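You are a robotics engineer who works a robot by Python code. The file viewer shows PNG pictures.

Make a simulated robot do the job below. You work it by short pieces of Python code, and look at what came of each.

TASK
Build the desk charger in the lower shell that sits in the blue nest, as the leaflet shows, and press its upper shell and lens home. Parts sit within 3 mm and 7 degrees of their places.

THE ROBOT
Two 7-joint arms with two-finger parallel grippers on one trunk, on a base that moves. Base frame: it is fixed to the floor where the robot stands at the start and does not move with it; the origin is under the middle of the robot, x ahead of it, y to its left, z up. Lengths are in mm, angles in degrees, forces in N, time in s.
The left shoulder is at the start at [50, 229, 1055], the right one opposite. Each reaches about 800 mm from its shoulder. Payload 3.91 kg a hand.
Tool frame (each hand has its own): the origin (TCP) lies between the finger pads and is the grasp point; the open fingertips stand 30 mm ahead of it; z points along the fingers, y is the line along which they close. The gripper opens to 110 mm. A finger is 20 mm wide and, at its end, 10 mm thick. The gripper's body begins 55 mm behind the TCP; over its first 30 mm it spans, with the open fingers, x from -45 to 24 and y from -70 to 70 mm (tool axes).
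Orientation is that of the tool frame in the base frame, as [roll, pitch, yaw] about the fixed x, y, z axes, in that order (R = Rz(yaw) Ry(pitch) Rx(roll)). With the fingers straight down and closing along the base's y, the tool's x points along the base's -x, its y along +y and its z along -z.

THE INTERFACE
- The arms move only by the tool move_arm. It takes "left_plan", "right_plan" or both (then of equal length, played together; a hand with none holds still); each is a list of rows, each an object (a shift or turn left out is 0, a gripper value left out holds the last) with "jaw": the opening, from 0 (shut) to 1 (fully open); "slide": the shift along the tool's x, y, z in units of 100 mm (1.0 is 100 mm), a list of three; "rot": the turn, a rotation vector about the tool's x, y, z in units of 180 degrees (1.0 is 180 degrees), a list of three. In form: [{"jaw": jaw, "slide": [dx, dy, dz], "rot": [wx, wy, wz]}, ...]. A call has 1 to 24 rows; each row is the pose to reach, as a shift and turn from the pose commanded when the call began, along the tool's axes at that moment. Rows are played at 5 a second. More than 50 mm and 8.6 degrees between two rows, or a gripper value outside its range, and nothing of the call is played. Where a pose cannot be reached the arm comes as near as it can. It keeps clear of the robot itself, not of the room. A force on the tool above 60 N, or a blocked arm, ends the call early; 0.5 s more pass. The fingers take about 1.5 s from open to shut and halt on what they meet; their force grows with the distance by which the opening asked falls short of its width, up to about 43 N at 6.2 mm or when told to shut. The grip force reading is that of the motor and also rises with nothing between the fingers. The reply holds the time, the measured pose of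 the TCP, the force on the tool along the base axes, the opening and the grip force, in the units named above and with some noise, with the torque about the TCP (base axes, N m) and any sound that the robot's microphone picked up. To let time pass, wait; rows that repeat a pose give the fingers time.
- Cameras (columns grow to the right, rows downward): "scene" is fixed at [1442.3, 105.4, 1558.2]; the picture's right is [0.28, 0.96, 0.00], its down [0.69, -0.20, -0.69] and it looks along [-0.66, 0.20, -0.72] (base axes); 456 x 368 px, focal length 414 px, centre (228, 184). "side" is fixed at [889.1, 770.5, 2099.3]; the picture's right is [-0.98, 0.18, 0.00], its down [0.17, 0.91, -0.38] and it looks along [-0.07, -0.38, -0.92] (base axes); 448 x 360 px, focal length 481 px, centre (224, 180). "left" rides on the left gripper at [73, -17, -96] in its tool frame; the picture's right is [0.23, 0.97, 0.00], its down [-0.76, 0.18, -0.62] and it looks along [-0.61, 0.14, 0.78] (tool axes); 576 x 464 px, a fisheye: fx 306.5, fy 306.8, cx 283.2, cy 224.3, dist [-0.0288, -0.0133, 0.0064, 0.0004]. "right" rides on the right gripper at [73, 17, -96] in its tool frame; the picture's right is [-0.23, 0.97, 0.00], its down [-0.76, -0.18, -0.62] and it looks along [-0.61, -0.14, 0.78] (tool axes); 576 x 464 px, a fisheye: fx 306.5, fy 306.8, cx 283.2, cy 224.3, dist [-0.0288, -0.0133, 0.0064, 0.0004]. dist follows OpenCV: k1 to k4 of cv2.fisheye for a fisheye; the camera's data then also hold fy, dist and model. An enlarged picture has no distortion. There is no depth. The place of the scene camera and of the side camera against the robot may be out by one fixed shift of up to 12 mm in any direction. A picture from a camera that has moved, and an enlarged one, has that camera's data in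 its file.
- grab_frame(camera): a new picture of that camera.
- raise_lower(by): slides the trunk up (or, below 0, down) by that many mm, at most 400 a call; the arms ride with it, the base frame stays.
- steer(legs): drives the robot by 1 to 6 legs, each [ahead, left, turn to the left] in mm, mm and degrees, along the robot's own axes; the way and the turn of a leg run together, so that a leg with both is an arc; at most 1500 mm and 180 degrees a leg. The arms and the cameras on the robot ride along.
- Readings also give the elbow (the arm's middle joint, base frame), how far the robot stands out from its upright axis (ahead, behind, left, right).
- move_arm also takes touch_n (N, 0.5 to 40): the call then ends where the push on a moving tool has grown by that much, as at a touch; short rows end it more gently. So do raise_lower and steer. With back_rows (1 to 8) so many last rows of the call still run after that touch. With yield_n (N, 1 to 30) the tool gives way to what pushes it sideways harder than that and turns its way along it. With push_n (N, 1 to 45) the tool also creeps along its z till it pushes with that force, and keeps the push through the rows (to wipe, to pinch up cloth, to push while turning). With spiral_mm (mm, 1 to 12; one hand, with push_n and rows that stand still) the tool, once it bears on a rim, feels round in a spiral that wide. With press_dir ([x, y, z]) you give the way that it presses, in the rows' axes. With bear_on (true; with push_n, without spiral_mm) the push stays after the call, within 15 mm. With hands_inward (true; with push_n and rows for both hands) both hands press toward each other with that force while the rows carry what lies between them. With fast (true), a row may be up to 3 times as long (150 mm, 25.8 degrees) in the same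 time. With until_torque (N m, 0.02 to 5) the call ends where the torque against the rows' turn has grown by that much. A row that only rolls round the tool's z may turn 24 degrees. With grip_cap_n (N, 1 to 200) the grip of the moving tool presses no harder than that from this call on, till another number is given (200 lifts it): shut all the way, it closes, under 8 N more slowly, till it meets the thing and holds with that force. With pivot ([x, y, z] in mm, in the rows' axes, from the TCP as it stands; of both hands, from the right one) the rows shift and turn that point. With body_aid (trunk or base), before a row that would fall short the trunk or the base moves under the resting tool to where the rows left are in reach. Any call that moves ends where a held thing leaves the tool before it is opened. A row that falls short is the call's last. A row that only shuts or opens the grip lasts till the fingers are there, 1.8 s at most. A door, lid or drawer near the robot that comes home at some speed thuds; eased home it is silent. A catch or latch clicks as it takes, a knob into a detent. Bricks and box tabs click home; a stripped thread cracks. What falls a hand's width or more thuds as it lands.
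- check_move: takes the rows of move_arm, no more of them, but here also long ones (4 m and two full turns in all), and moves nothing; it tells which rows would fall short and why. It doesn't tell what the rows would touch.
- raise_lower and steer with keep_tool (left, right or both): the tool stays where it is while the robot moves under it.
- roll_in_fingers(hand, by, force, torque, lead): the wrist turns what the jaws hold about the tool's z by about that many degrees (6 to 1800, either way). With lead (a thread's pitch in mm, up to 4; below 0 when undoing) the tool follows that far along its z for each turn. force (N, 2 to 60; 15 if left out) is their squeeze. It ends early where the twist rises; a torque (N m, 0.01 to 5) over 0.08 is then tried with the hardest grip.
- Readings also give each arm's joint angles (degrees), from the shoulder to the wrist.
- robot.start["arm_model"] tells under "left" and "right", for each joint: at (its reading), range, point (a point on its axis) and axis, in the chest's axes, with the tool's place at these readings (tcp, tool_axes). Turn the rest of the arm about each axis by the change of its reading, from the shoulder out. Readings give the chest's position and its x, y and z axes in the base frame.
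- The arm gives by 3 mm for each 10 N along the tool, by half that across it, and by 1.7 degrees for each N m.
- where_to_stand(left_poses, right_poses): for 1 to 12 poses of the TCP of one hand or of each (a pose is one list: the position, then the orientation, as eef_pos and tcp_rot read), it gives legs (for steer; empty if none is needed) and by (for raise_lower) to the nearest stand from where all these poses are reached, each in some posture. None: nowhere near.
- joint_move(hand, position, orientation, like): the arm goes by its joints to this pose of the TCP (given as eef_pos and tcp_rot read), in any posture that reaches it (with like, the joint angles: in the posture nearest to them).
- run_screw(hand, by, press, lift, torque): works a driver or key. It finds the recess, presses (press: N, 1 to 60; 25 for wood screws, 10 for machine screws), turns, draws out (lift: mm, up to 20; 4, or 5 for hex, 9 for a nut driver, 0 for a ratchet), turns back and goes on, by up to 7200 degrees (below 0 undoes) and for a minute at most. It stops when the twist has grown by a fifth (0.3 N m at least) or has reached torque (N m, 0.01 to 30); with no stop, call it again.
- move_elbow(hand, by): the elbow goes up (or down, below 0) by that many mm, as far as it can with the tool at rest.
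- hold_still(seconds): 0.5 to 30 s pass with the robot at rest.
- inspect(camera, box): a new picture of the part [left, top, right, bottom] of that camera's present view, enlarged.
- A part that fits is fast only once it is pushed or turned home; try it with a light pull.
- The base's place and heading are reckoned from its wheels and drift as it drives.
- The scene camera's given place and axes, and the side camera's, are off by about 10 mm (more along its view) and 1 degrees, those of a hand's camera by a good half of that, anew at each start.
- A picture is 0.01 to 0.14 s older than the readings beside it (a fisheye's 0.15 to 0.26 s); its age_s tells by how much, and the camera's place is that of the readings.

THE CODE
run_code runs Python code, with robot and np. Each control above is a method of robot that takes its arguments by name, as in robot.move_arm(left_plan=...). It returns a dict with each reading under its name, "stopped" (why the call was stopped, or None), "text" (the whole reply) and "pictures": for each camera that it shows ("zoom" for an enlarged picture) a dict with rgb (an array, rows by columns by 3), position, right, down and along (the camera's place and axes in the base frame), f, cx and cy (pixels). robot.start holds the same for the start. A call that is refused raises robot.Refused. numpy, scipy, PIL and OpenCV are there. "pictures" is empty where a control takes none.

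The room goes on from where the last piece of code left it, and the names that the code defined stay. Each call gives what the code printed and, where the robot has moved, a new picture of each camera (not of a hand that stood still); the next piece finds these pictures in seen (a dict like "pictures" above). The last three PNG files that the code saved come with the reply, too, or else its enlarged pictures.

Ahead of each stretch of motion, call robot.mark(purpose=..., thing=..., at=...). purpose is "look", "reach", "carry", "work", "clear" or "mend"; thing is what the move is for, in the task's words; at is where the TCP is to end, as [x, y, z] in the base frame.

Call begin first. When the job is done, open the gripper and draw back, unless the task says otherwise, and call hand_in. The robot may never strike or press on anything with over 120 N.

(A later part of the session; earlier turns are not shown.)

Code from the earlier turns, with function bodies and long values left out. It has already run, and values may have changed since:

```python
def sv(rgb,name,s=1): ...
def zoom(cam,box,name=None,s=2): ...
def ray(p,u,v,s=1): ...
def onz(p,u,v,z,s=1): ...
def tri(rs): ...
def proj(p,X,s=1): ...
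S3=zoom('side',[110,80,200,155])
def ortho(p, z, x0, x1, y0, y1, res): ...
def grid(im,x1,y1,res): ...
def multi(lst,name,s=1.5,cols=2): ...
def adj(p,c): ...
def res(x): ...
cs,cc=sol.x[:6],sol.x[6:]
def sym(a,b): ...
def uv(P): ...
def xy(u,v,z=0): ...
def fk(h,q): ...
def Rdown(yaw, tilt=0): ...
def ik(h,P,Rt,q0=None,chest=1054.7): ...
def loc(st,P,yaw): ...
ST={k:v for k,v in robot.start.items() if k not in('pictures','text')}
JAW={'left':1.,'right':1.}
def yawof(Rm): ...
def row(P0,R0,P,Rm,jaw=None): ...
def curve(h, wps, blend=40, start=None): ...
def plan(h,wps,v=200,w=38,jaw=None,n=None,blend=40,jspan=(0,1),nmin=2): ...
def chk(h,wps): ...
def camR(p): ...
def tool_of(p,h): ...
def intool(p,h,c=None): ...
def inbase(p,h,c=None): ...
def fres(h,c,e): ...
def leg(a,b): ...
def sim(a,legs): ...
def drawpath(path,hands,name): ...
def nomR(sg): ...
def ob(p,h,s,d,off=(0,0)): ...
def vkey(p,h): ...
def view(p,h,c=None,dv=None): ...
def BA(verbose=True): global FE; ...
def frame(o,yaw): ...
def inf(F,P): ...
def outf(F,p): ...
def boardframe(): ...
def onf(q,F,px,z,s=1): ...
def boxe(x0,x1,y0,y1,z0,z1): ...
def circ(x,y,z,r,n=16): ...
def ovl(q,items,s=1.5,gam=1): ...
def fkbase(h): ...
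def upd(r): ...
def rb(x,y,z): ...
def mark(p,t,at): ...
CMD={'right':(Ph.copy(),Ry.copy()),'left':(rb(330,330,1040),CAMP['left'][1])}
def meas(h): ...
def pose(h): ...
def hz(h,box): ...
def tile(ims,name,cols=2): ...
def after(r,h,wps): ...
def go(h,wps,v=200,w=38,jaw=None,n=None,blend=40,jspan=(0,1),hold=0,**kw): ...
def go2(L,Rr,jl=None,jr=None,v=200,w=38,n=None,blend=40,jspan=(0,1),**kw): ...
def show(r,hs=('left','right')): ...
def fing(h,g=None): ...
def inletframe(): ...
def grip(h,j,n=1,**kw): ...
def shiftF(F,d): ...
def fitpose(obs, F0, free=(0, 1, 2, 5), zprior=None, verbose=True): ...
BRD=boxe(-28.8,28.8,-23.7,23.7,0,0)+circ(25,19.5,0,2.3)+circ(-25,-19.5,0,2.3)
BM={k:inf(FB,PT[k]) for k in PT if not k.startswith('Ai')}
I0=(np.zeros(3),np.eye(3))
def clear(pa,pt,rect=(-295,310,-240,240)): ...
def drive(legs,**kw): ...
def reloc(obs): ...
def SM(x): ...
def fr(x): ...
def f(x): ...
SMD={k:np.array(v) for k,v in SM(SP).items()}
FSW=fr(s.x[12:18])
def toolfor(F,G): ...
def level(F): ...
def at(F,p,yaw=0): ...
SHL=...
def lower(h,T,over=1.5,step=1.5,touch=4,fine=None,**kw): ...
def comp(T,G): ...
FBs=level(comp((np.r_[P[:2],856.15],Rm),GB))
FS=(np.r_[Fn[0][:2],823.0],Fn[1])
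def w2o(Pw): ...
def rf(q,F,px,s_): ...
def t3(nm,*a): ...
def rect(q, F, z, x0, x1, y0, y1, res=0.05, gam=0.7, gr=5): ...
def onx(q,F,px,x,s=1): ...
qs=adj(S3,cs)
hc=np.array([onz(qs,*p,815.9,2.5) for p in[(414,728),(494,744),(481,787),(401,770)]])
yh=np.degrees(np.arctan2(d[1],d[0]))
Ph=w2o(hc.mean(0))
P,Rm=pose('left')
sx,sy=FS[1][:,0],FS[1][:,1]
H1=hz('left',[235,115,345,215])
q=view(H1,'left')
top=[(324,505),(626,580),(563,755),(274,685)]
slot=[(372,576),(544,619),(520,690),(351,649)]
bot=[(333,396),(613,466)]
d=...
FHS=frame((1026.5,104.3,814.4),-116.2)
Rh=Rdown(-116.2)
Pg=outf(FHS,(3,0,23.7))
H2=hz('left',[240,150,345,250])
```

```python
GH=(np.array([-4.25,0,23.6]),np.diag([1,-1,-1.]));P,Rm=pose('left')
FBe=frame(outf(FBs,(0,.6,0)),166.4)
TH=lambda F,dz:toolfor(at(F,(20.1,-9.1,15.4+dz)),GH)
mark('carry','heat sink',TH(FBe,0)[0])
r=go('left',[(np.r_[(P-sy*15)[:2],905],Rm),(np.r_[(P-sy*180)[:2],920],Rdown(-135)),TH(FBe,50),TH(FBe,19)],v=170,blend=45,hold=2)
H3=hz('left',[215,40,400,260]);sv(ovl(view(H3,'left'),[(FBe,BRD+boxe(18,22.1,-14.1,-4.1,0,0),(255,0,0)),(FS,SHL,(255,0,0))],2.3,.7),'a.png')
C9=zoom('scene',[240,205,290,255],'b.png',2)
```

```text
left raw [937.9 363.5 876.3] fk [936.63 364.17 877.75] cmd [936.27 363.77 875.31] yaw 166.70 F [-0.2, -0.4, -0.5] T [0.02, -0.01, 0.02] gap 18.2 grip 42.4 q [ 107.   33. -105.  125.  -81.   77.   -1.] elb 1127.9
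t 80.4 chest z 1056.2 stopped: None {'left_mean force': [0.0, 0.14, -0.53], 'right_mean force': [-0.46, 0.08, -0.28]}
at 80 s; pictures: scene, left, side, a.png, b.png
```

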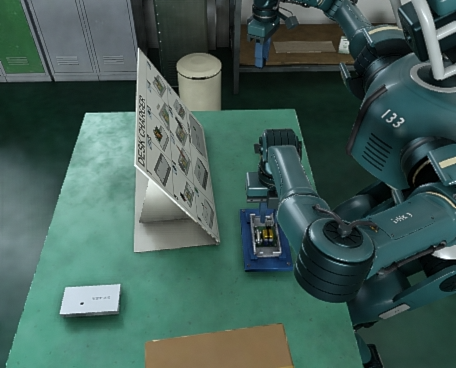

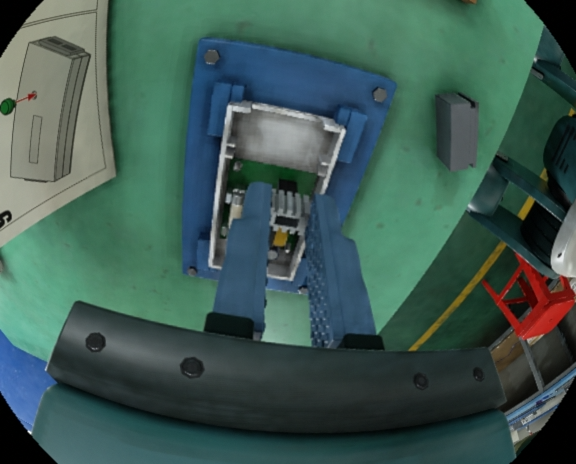

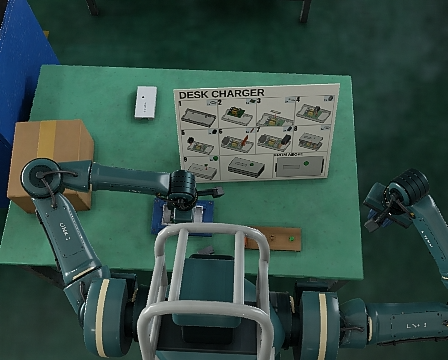

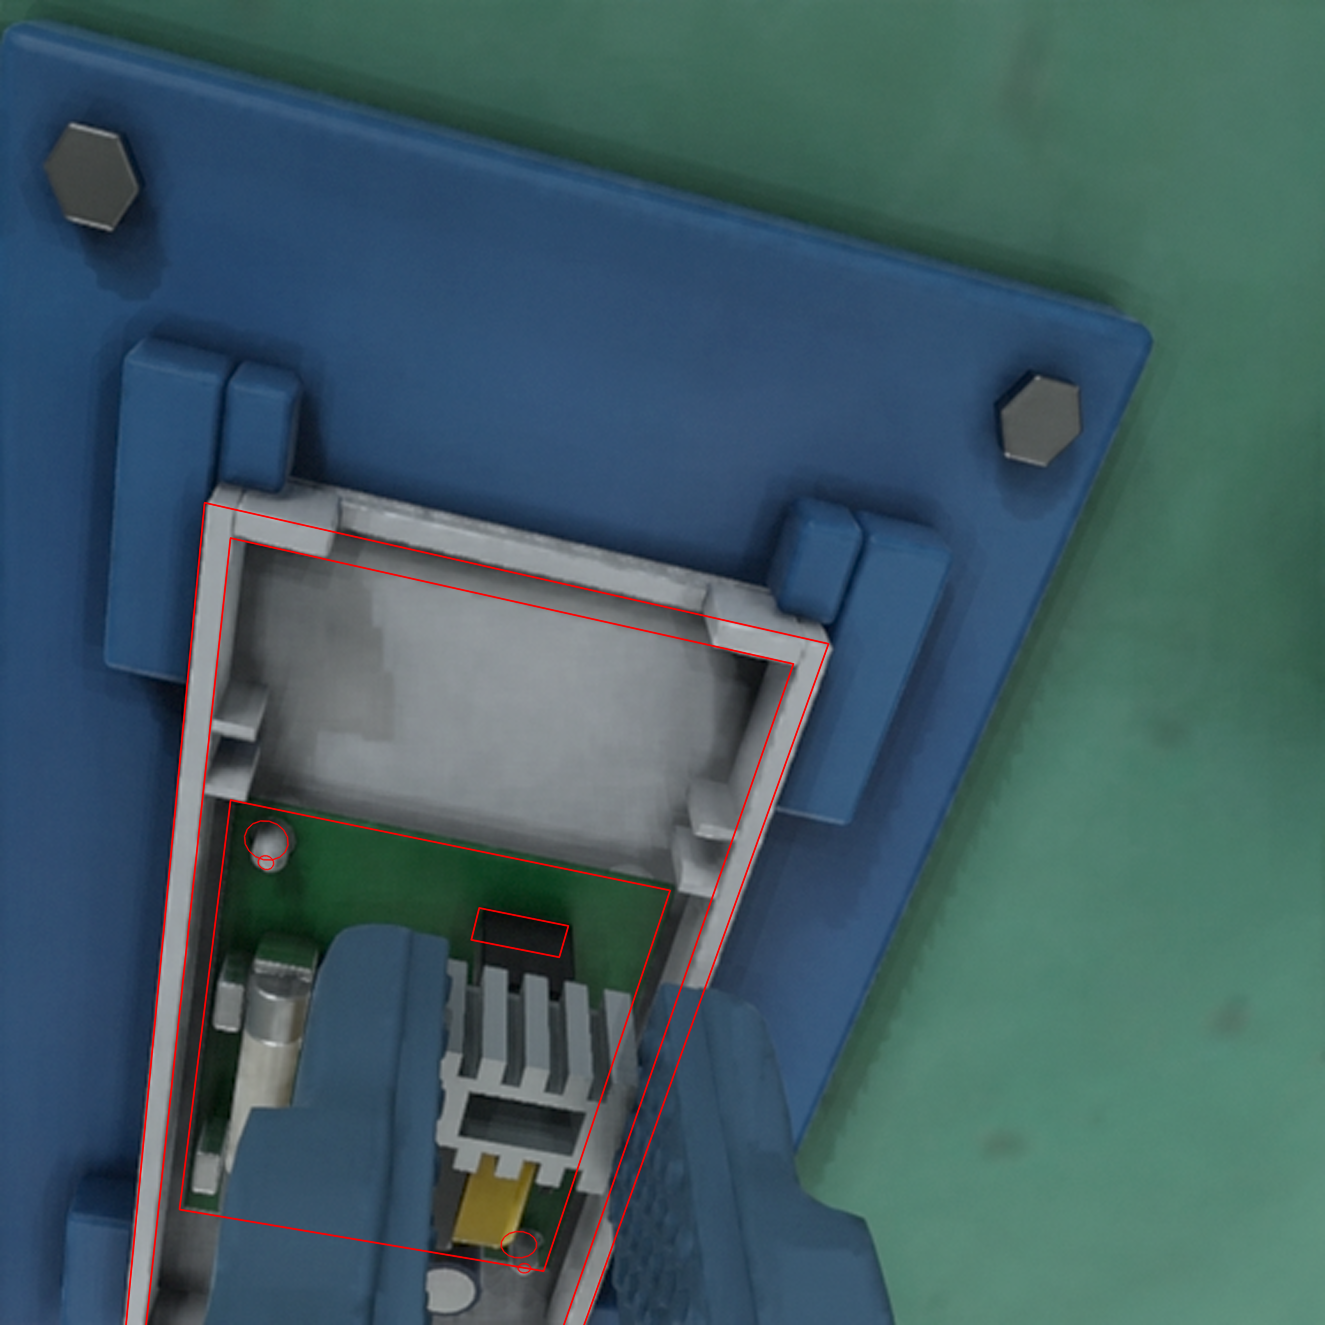

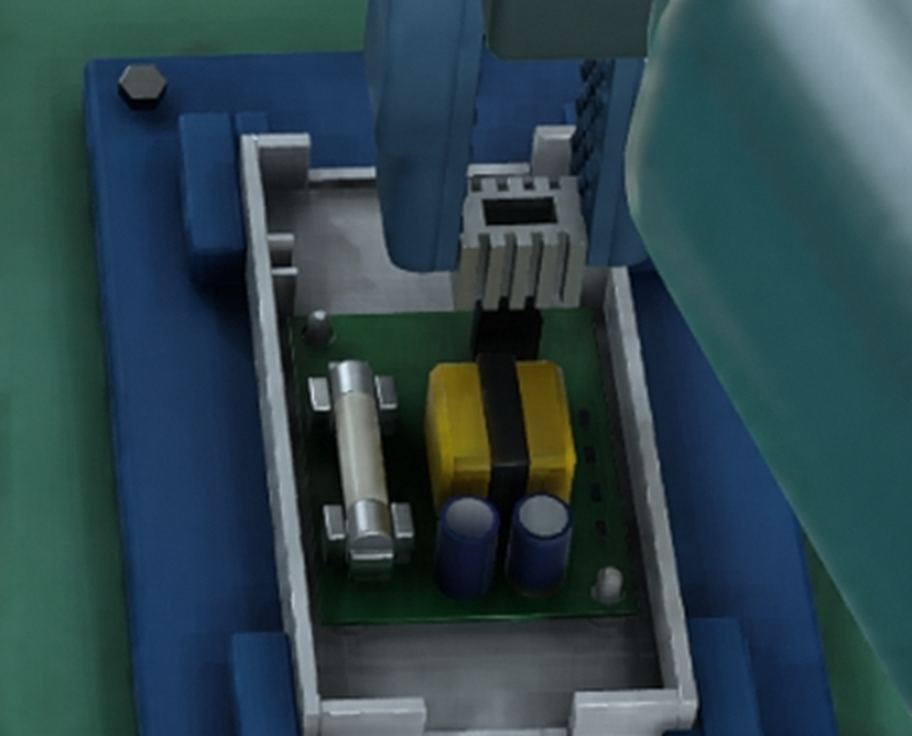

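```python
BM.update(tr1=np.array([22.1,-4.1,0]),tr2=np.array([22.1,-14.1,0]))
q=view(H3,'left');qc=adj(C9,cc)
Fh=fitpose([(q,BM[k],np.array(p)/2.3) for k,p in dict(Abpp=(232,798),Abpm=(675,888),Ajpo=(229,1007),Ajmo=(207,1174),Aep=(283,969),tr1=(483,910),tr2=(569,926),Ac2=(448,1291)).items()],FBe)
Fs=fitpose([(q,SMD[k],np.array(p)/2.3) for k,p in dict(bpp=(91,177),bpm=(1042,420),cpp=(206,506),cpm=(831,649),ppp=(266,861),pmm=(526,1266)).items()],FS);print(inf(Fs,Fh[0]))
FBW0=at(level(FSW),(-4.9,.6,-6))
Fc=fitpose([(qc,BM[k],np.array(p)/2) for k,p in dict(Ac1=(469,516),Ac2=(541,515),Ajpo=(320,392),Ajpi=(386,390),Ajmo=(335,520),Ajmi=(402,518),Abpp=(288,316),Abpm=(592,308)).items()],FBW0,zprior=(FBW0[0][2],.3));print(inf(FSW,Fc[0]))
X=t3('slot top',(q,Fh,(523,1124),2.3),(qc,Fc,(520,211),2))
print('by grip model',inf(Fh,comp(pose('left'),GH)[0]),'in tool',inf(pose('left'),outf(Fh,X)))
print('transistor in scene',[onx(qc,Fc,p,18,2) for p in[(473,345),(541,343)]])
H4=hz('left',[250,160,330,240]);sv(ovl(view(H4,'left'),[(Fh,boxe(18,22.1,-14.1,-4.1,0,0),(255,0,0))],1.4,.5),'a.png')
```

```text
fit [958.09 349.74 816.62] yaw 166.81 tilt [0. 0.] rms 0.81 max 1.5
fit [953.17 351.11 823.27] yaw 166.35 tilt [0. 0.] rms 1.28 max 2.4
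[-5.1   0.17 -6.64]
fit [930.74 343.3  818.49] yaw 166.34 tilt [0. 0.] rms 0.42 max 0.9
[-4.79  0.48 -6.02]
slot top [20.2  -8.69 35.01] [0.1, 0.1]
by grip model [20.19 -8.65 35.08] in tool [-4.24  0.04 23.67]
transistor in scene [array([18.  , -3.49,  5.4 ]), array([ 18.  , -13.95,   5.42])]
at 80 s; pictures: a.png
```

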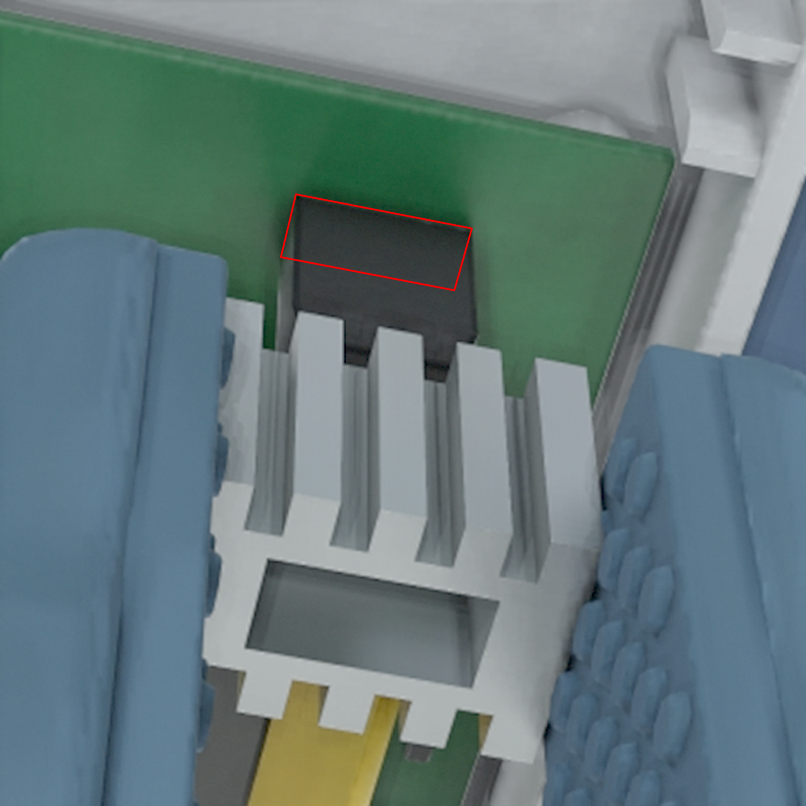

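```python
fk0=fkbase('left')[0];T=toolfor(at(Fh,(20.1,-9.0,15.4)),GH);T=(T[0],Rdown(166.6));print(T[0])
r=lower('left',T,over=1.0,step=2.0,touch=6);print('sank',fk0-fkbase('left')[0])
H5=hz('left',[215,110,375,260]);sv(ovl(H5,[],1.6,.6),'a.png')
C9=zoom('scene',[240,205,290,255],'b.png',2)
```

```text
[936.43 364.06 855.62]
left raw [935.4 364.7 857.4] fk [936.33 364.32 858.45] cmd None yaw 166.70 F [1.0, 1.2, 1.2] T [-0.01, -0.03, 0.04] gap 18.2 grip 43.1 q [ 105.   33. -107.  125.  -84.   76.    0.] elb 1119.8
t 83.5 chest z 1056.1 stopped: stopped in row 12 (left hand): the force on the tool changed by as much as was asked; the commanded pose now lies on the row's line, as far along as the tool got {'heard': 'snap', 'stopped in row 12 (left hand)': "the force on the tool changed by as much as was asked; the commanded pose now lies on the row's line, as far along as the tool got"}
sank [ 0.3  -0.15 19.3 ]
at 84 s; pictures: scene, left, side, a.png, b.png
```

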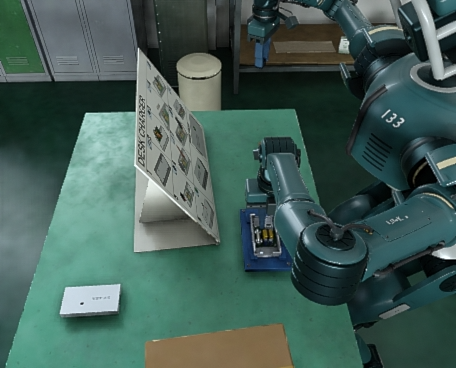

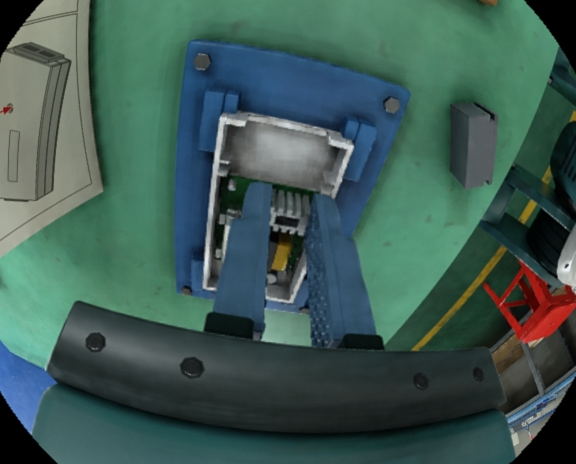

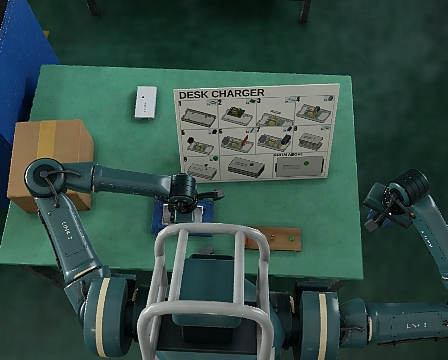

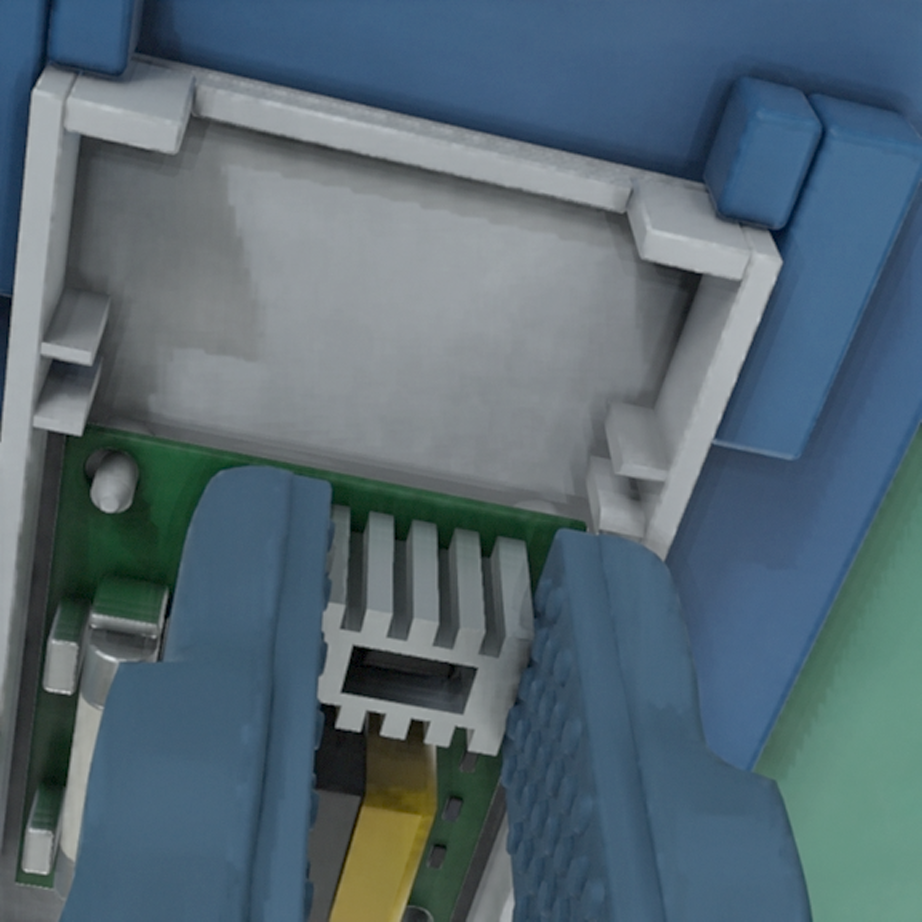

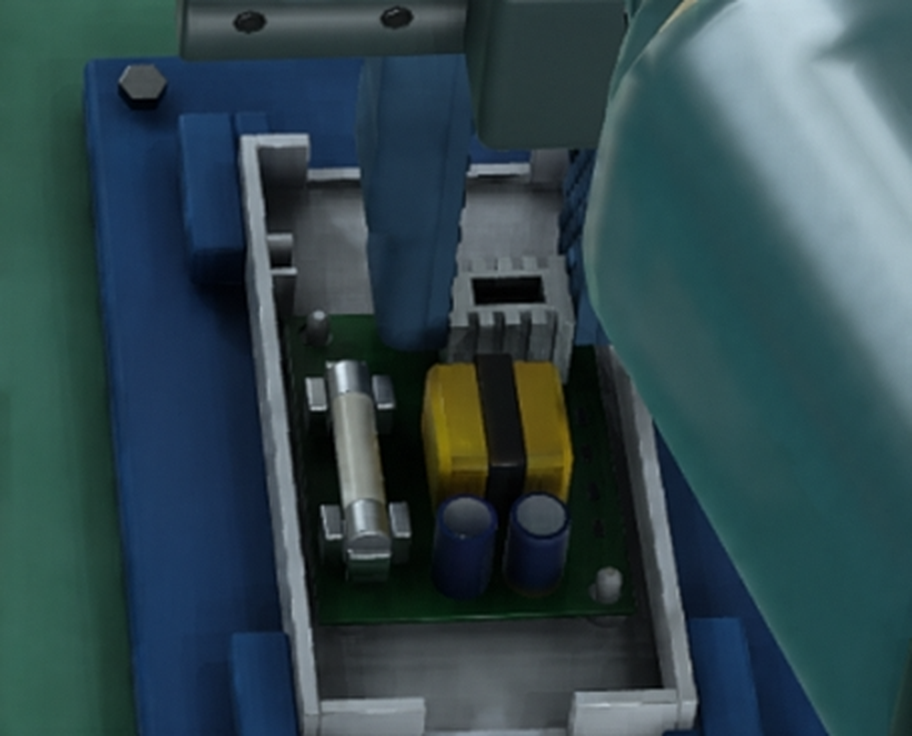

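```python
UB1=hz('left',[435,88,525,198])
I1=hz('right',[230,130,320,215]);qt=intool(I1,'right')
sv(rect(qt,I0,21,-14,24,-20,20,.04,gam=.5),'a.png')
```

```text
at 84 s; pictures: a.png
```

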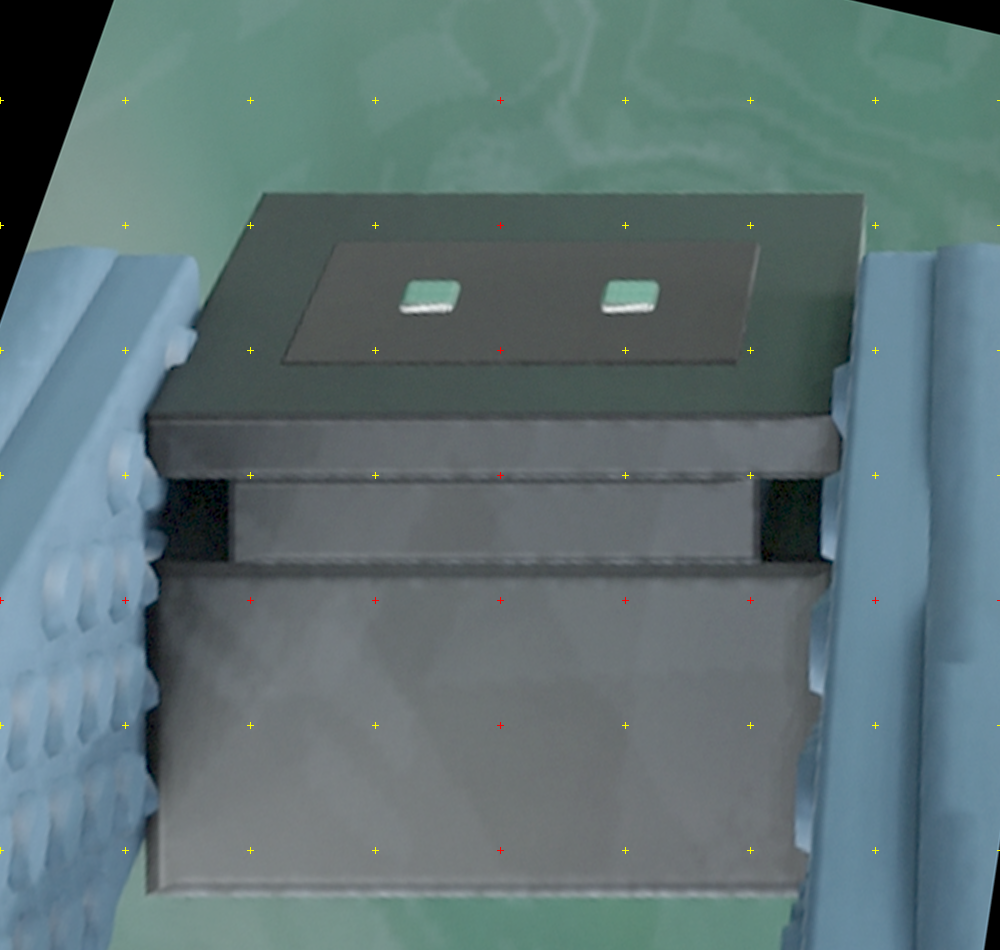

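```python
GI=(np.array([-1.36,0,19.5]),np.diag([1,-1,-1.]));FS=frame((953.15,351.0,823.3),166.5);sx,sy=FS[1][:,0],FS[1][:,1]
CMD['left']=(np.array([T[0][0],T[0][1],856.0]),T[1]);P,Rm=pose('left');hd=ST['robot x, y, heading'][2]
mark('clear','heat sink',P+[0,0,60]);r=grip('left',24/110)
TI=lambda F,dz:toolfor(at(F,(-48.3,0,10.3+dz),180),GI)
mark('carry','mains inlet',TI(FS,0)[0]);Pr=pose('right')[0]
Lw=[(P+[0,0,150],Rm),(rb(255,430,1010),Rdown(hd+245))];Rw=[(TI(FS,90)[0]+sx*60,TI(FS,0)[1]),TI(FS,55),TI(FS,16)]
a=plan('left',Lw,220,38,None,13,70);a+=[a[-1]]*8;b=plan('right',Rw,200,38,None,19,45);b+=[b[-1]]*2
print(robot.check_move(left_plan=a,right_plan=b)['text'])
P0,R0=pose('left');P1,R1=pose('right')
print([(round(np.linalg.norm((P0+R0@np.array(x['slide'])*100-P1-R1@np.array(y['slide'])*100)[:2]))) for x,y in zip(a,b)],Lw[1][0],uv(outf(FSW,inf(FS,Lw[1][0]))))
```

```text
left raw [935.3 364.7 857.4] fk [936.33 364.24 858.51] cmd [936.43 364.06 856.  ] yaw 166.70 F [0.7, 0.5, 1.0] T [-0.04, -0.01, -0.01] gap 24.4 grip 0.1 q [ 105.   33. -107.  125.  -84.   76.    0.] elb 1121.1
t 84.3 chest z 1056.2 stopped: None {'left_mean force': [0.07, -0.05, 0.48], 'right_mean force': [-0.32, -0.02, -0.38]}
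every row is in reach
[465, 431, 398, 383, 385, 392, 398, 406, 413, 420, 428, 425, 403, 371, 342, 312, 287, 284, 284, 284, 284] [1284.34  359.05 1010.  ] [ 813.93   62.11 1010.56]
at 84 s; pictures: scene, left, side
```

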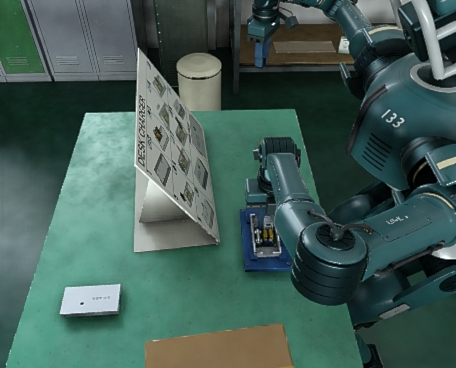

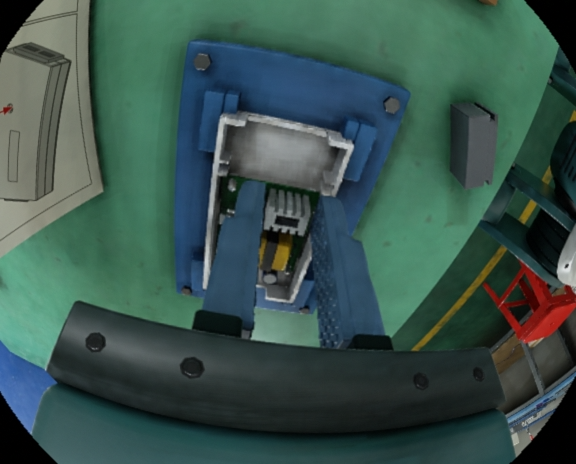

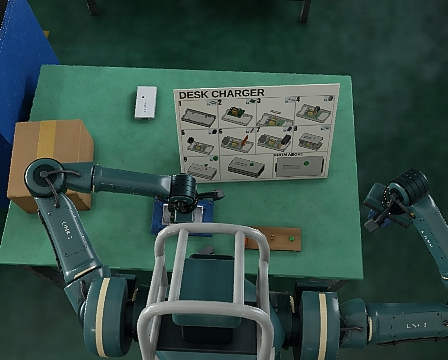

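```python
r=upd(robot.move_arm(left_plan=a,right_plan=b));after(r,'left',Lw);after(r,'right',Rw);show(r)
I2=hz('right',[175,50,375,270]);sv(ovl(view(I2,'right'),[(FS,SHL,(255,0,0))],2.3,.7),'a.png')
C9=zoom('scene',[240,215,295,270],'b.png',2)
```

```text
left raw [1285.7  358.2 1011.6] fk [1284.96  357.65 1010.89] cmd [1284.34  359.05 1010.  ] yaw 140.80 F [0.2, -0.6, -0.7] T [0.01, 0.02, 0.02] gap 24.4 grip 0.1 q [ 97. 100. -66. 124. -73. 116. -88.] elb 1062.6
right raw [1001.2  340.3  868.4] fk [1001.51  339.92  867.75] cmd [1001.44  339.41  869.1 ] yaw -13.20 F [-0.4, 0.0, -1.0] T [0.02, 0.01, -0.04] gap 26.9 grip 42.8 q [ 101.  -14. -101.   82.  -78.   79.    3.] elb 1109.7
t 89.6 chest z 1060.8 stopped: None {'left_mean force': [-0.27, -0.04, 0.24], 'right_mean force': [0.16, -0.14, -0.38]}
at 90 s; pictures: scene, right, left, side, a.png, b.png
```

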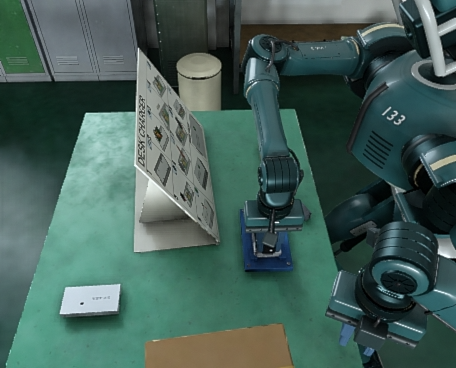

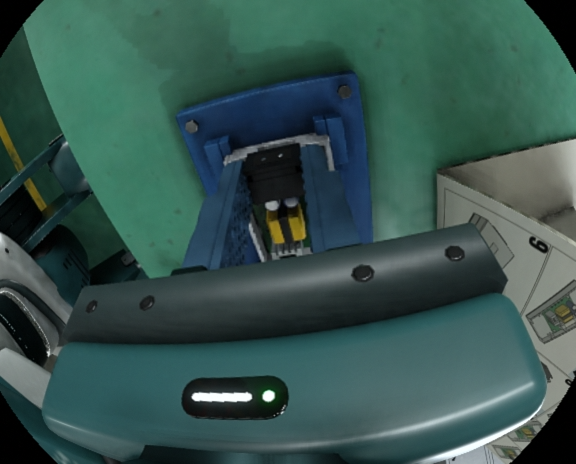

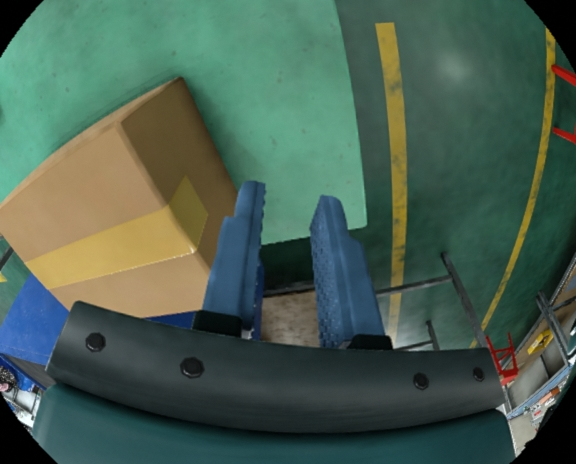

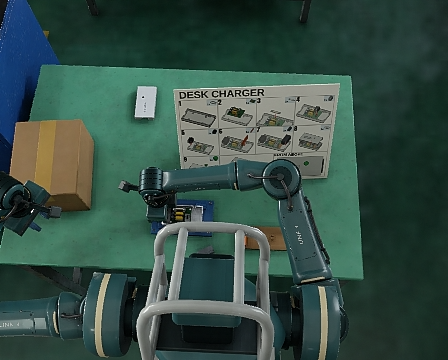

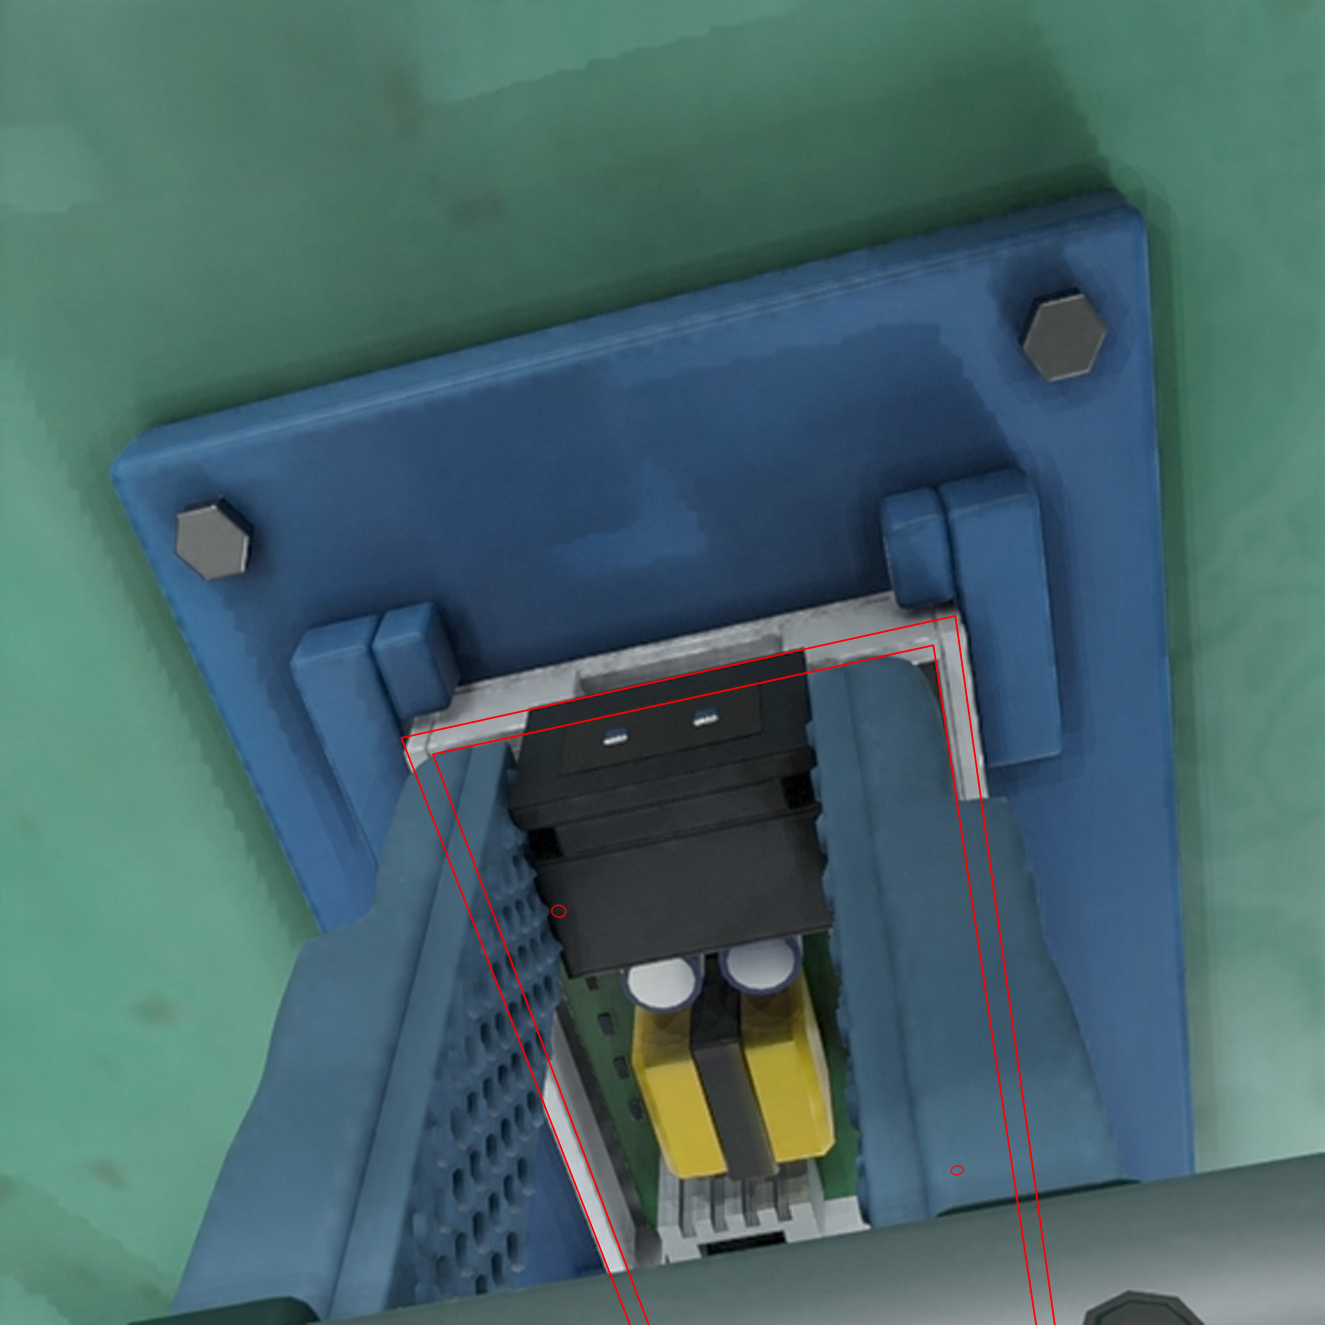

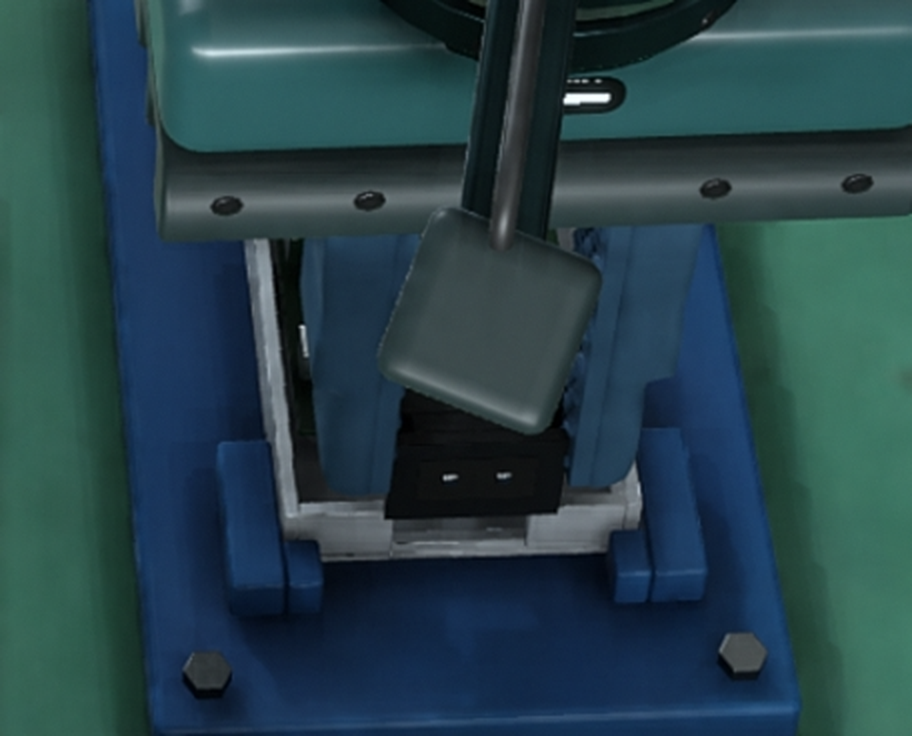

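```python
q=view(I2,'right');qc=adj(C9,cc)
SMD.update(c1=np.array([-26.0,2.4,8.8]),c2=np.array([-26.1,-8.55,8.8]))
Fs=fitpose([(q,SMD[k],np.array(p)/2.3) for k,p in dict(bmm=(212,541),bmp=(1064,338),cmp=(962,622),cmm=(404,745),c1=(759,964),c2=(661,981)).items()],FS)
Fc=fitpose([(qc,SMD[k],np.array(p)/2) for k,p in dict(bmp=(206,674),bmm=(742,654),cmp=(281,516),cmm=(641,503)).items()],level(FSW),zprior=(FSW[0][2],.1))
print('inlet in shell by grip',inf(Fs,comp(pose('right'),GI)[0]))
print('notch',[onx(q,Fs,p,-54.83,2.3) for p in[(577,673),(782,634)]],[onx(qc,Fc,p,-54.83,2) for p in[(392,542),(527,537)]])
for x in(-57,-57.8,-58.6):print(x,[onx(q,Fs,p,x,2.3) for p in[(529,711),(805,649)]],[onx(qc,Fc,p,x,2) for p in[(386,519),(559,512)]])
t3('corner',(q,Fs,(529,711),2.3),(qc,Fc,(559,512),2));t3('corner',(q,Fs,(805,649),2.3),(qc,Fc,(386,519),2))
D1=zoom('side',[135,195,190,240],'a.png',2)
```

```text
fit [953.55 350.55 825.95] yaw 166.51 tilt [0. 0.] rms 0.98 max 2.1
fit [925.66 344.33 824.52] yaw 166.90 tilt [0. 0.] rms 1.70 max 2.6
inlet in shell by grip [-47.81  -0.34  23.65]
notch [array([-54.83, -10.53,  -8.02]), array([-54.83,  11.34,  -6.38])] [array([-54.83,  10.95,  -7.07]), array([-54.83, -10.89,  -7.13])]
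-57 [array([-57.  , -14.06,   3.69]), array([-57.  ,  13.64,   3.4 ])] [array([-57.  ,  12.83,   2.71]), array([-57.  , -14.88,   2.81])]
-57.8 [array([-57.8 , -13.64,   5.51]), array([-57.8 ,  13.7 ,   5.23])] [array([-57.8,  13. ,   3.9]), array([-57.8 , -14.67,   3.99])]
-58.6 [array([-58.6 , -13.23,   7.34]), array([-58.6 ,  13.76,   7.05])] [array([-58.6 ,  13.17,   5.08]), array([-58.6 , -14.46,   5.17])]
corner [-55.48 -15.06   0.41] [0.3, 0.3]
corner [-57.1   13.26   3.18] [0.4, 0.4]
at 90 s; pictures: a.png
```

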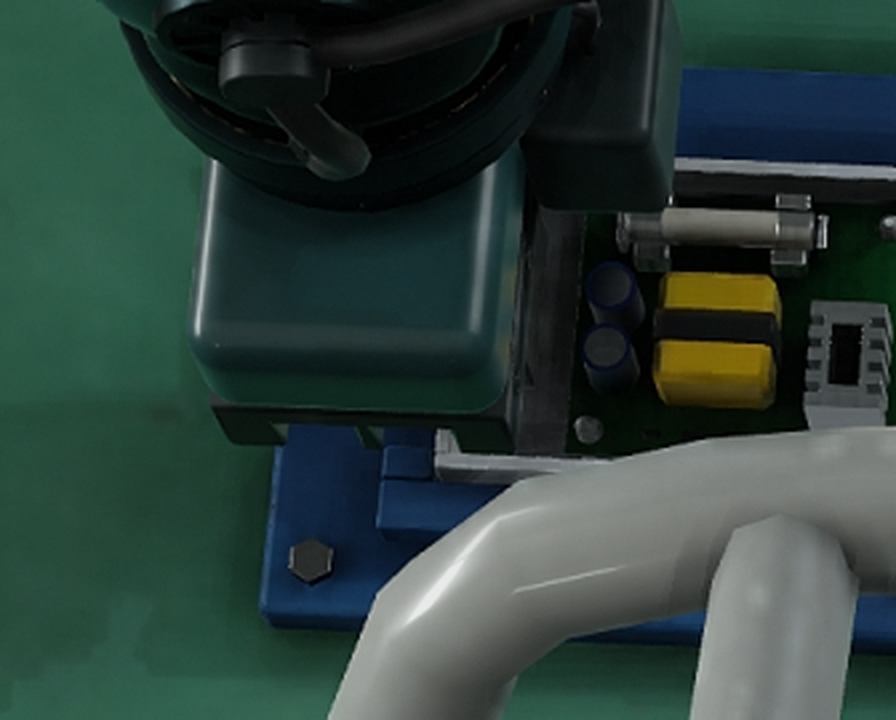

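```python
def lower(h,T,over=1.5,step=1.5,touch=4,lat=2,**kw):
    P0,R0=pose(h);d=np.array(T[0])-P0;L_=-d[2]+over;n=int(np.ceil(L_/step));rows=[];f0=fkbase(h)[0]
    for i in range(1,lat):rows.append(row(P0,R0,P0+[d[0],d[1],-.3*i],T[1]))
    for i in range(1,n+1):rows.append(row(P0,R0,P0+[d[0],d[1],-L_*i/n],T[1]))
    rows+=[rows[-1]]
    r=upd(robot.move_arm(**{h+'_plan':rows},touch_n=touch,**kw));s_=f0-fkbase(h)[0]
    CMD[h]=(np.array([T[0][0],T[0][1],T[0][2]-over if not r.get('stopped') else P0[2]-s_[2]]),T[1])
    r={k:v for k,v in r.items() if not k.startswith('stopped in')};r['stopped']=(r.get('stopped') or '')[:25] or None
    show(r,[h]);print('sank',s_,'of',-d[2]);return r
P,Rm=pose('right');T=(P+Fs[1]@[-.7,.8,-13.4],Rm)
r=lower('right',T,over=1.5,step=1.5,touch=5)
I3=hz('right',[195,85,365,245]);sv(ovl(I3,[],1.8,.6),'a.png')
C9=zoom('scene',[240,225,295,275],'b.png',2)
```

```text
right raw [1001.3  338.4  855.9] fk [1001.65  338.13  855.43] cmd [1001.93  338.47  856.79] yaw -13.20 F [-0.1, -0.1, 0.2] T [0.01, -0.02, 0.0] gap 26.9 grip 42.9 q [ 100.  -14. -102.   82.  -78.   78.    3.] elb 1108.6
t 92.5 chest z 1060.7 stopped: stopped in row 12 (right  {}
sank [-0.13  1.78 12.31] of 13.399999999999977
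at 92 s; pictures: scene, right, side, a.png, b.png
```

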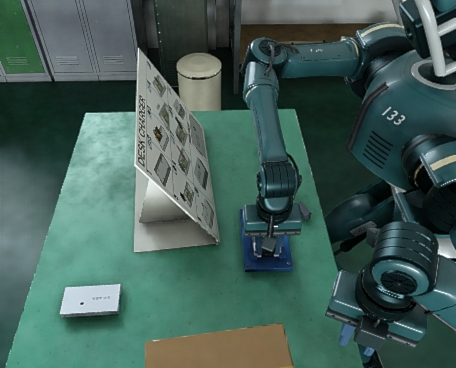

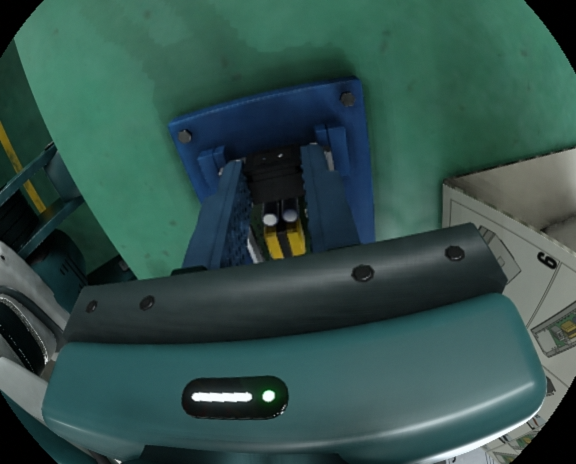

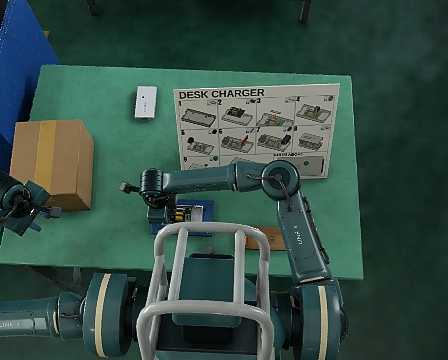

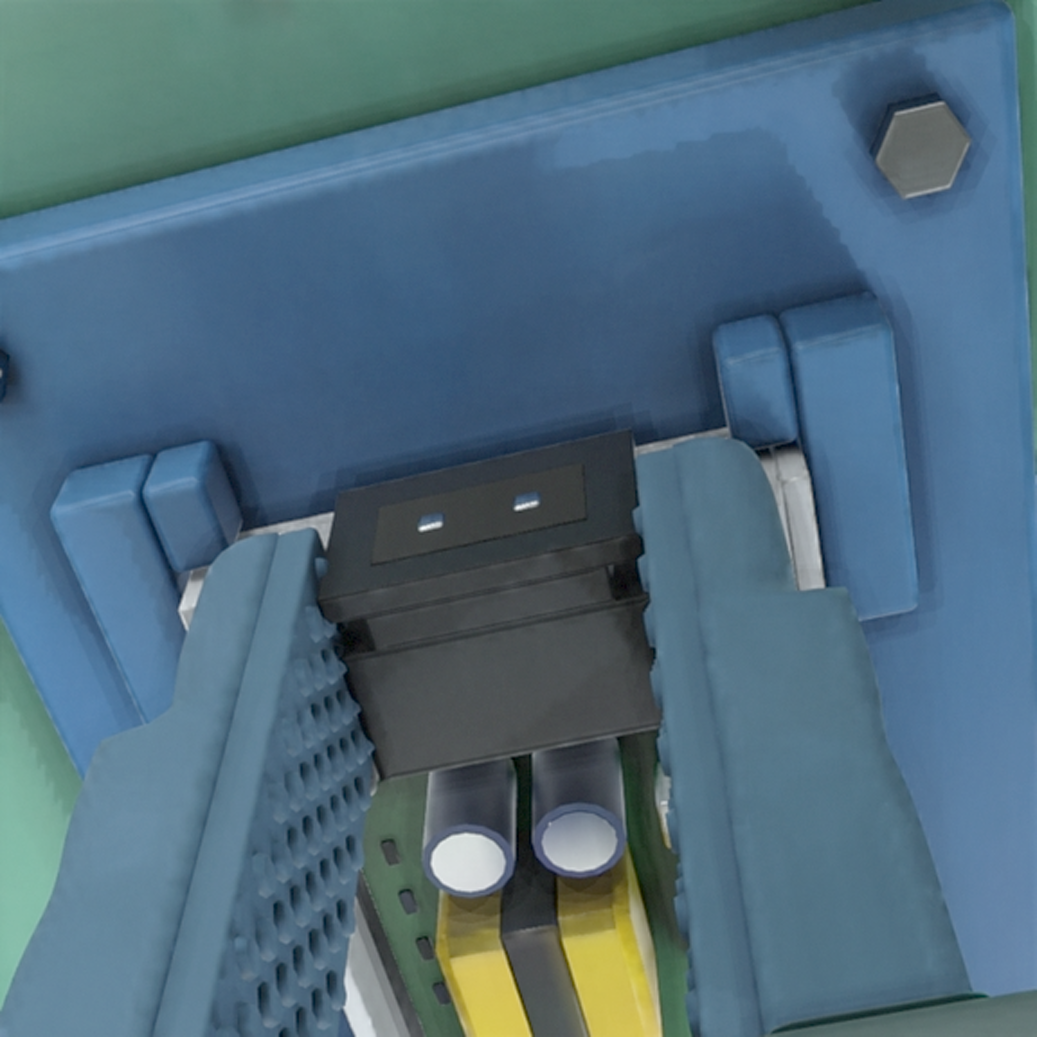

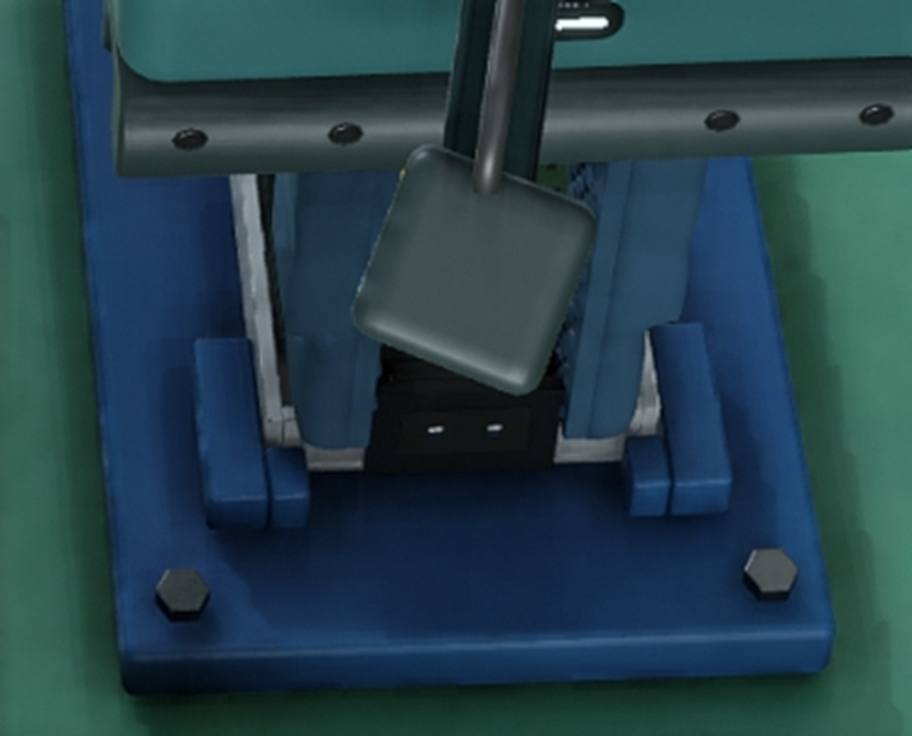

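```python
qc=adj(C9,cc);Fc2=fitpose([(qc,SMD[k],np.array(p)/2) for k,p in dict(bmp=(182,591),bmm=(771,572)).items()],level(FSW),free=(0,1),verbose=False)
print('before',[onx(qc,Fc2,p,-57.8,2) for p in[(364,474),(554,464),(435,429),(494,427)]])
P,Rm=pose('right');mark('clear','mains inlet',P+[0,0,14])
rows=[row(P,Rm,P+[0,0,.6],Rm,34/110),row(P,Rm,P+[0,0,.6],Rm),row(P,Rm,P+[0,0,7],Rm),row(P,Rm,P+[0,0,14],Rm)]
r=upd(robot.move_arm(right_plan=rows));JAW['right']=34/110;CMD['right']=(P+[0,0,14],Rm);show(r,['right'])
C10=zoom('scene',[240,225,295,275]);sv(np.hstack([ovl(c,[],3,.6)[520:860,380:1020] for c in(C9,C10)]),'b.png')
I4=hz('right',[195,85,365,245]);sv(ovl(I4,[],1.8,.6),'a.png')
```

```text
before [array([-57.8 ,  14.83,  -8.08]), array([-57.8 , -12.98,  -7.25]), array([-57.8 ,   5.24,   2.83]), array([-57.8 ,  -3.35,   2.81])]
right raw [1001.7  338.1  870.1] fk [1002.15  338.55  869.69] cmd [1001.93  338.47  870.79] yaw -13.20 F [0.1, 0.2, 0.4] T [-0.01, 0.0, -0.01] gap 34.1 grip 0.1 q [ 101.  -14. -100.   82.  -77.   79.    3.] elb 1113.8
t 94.1 chest z 1060.8 stopped: None {}
at 94 s; pictures: scene, right, side, b.png, a.png
```

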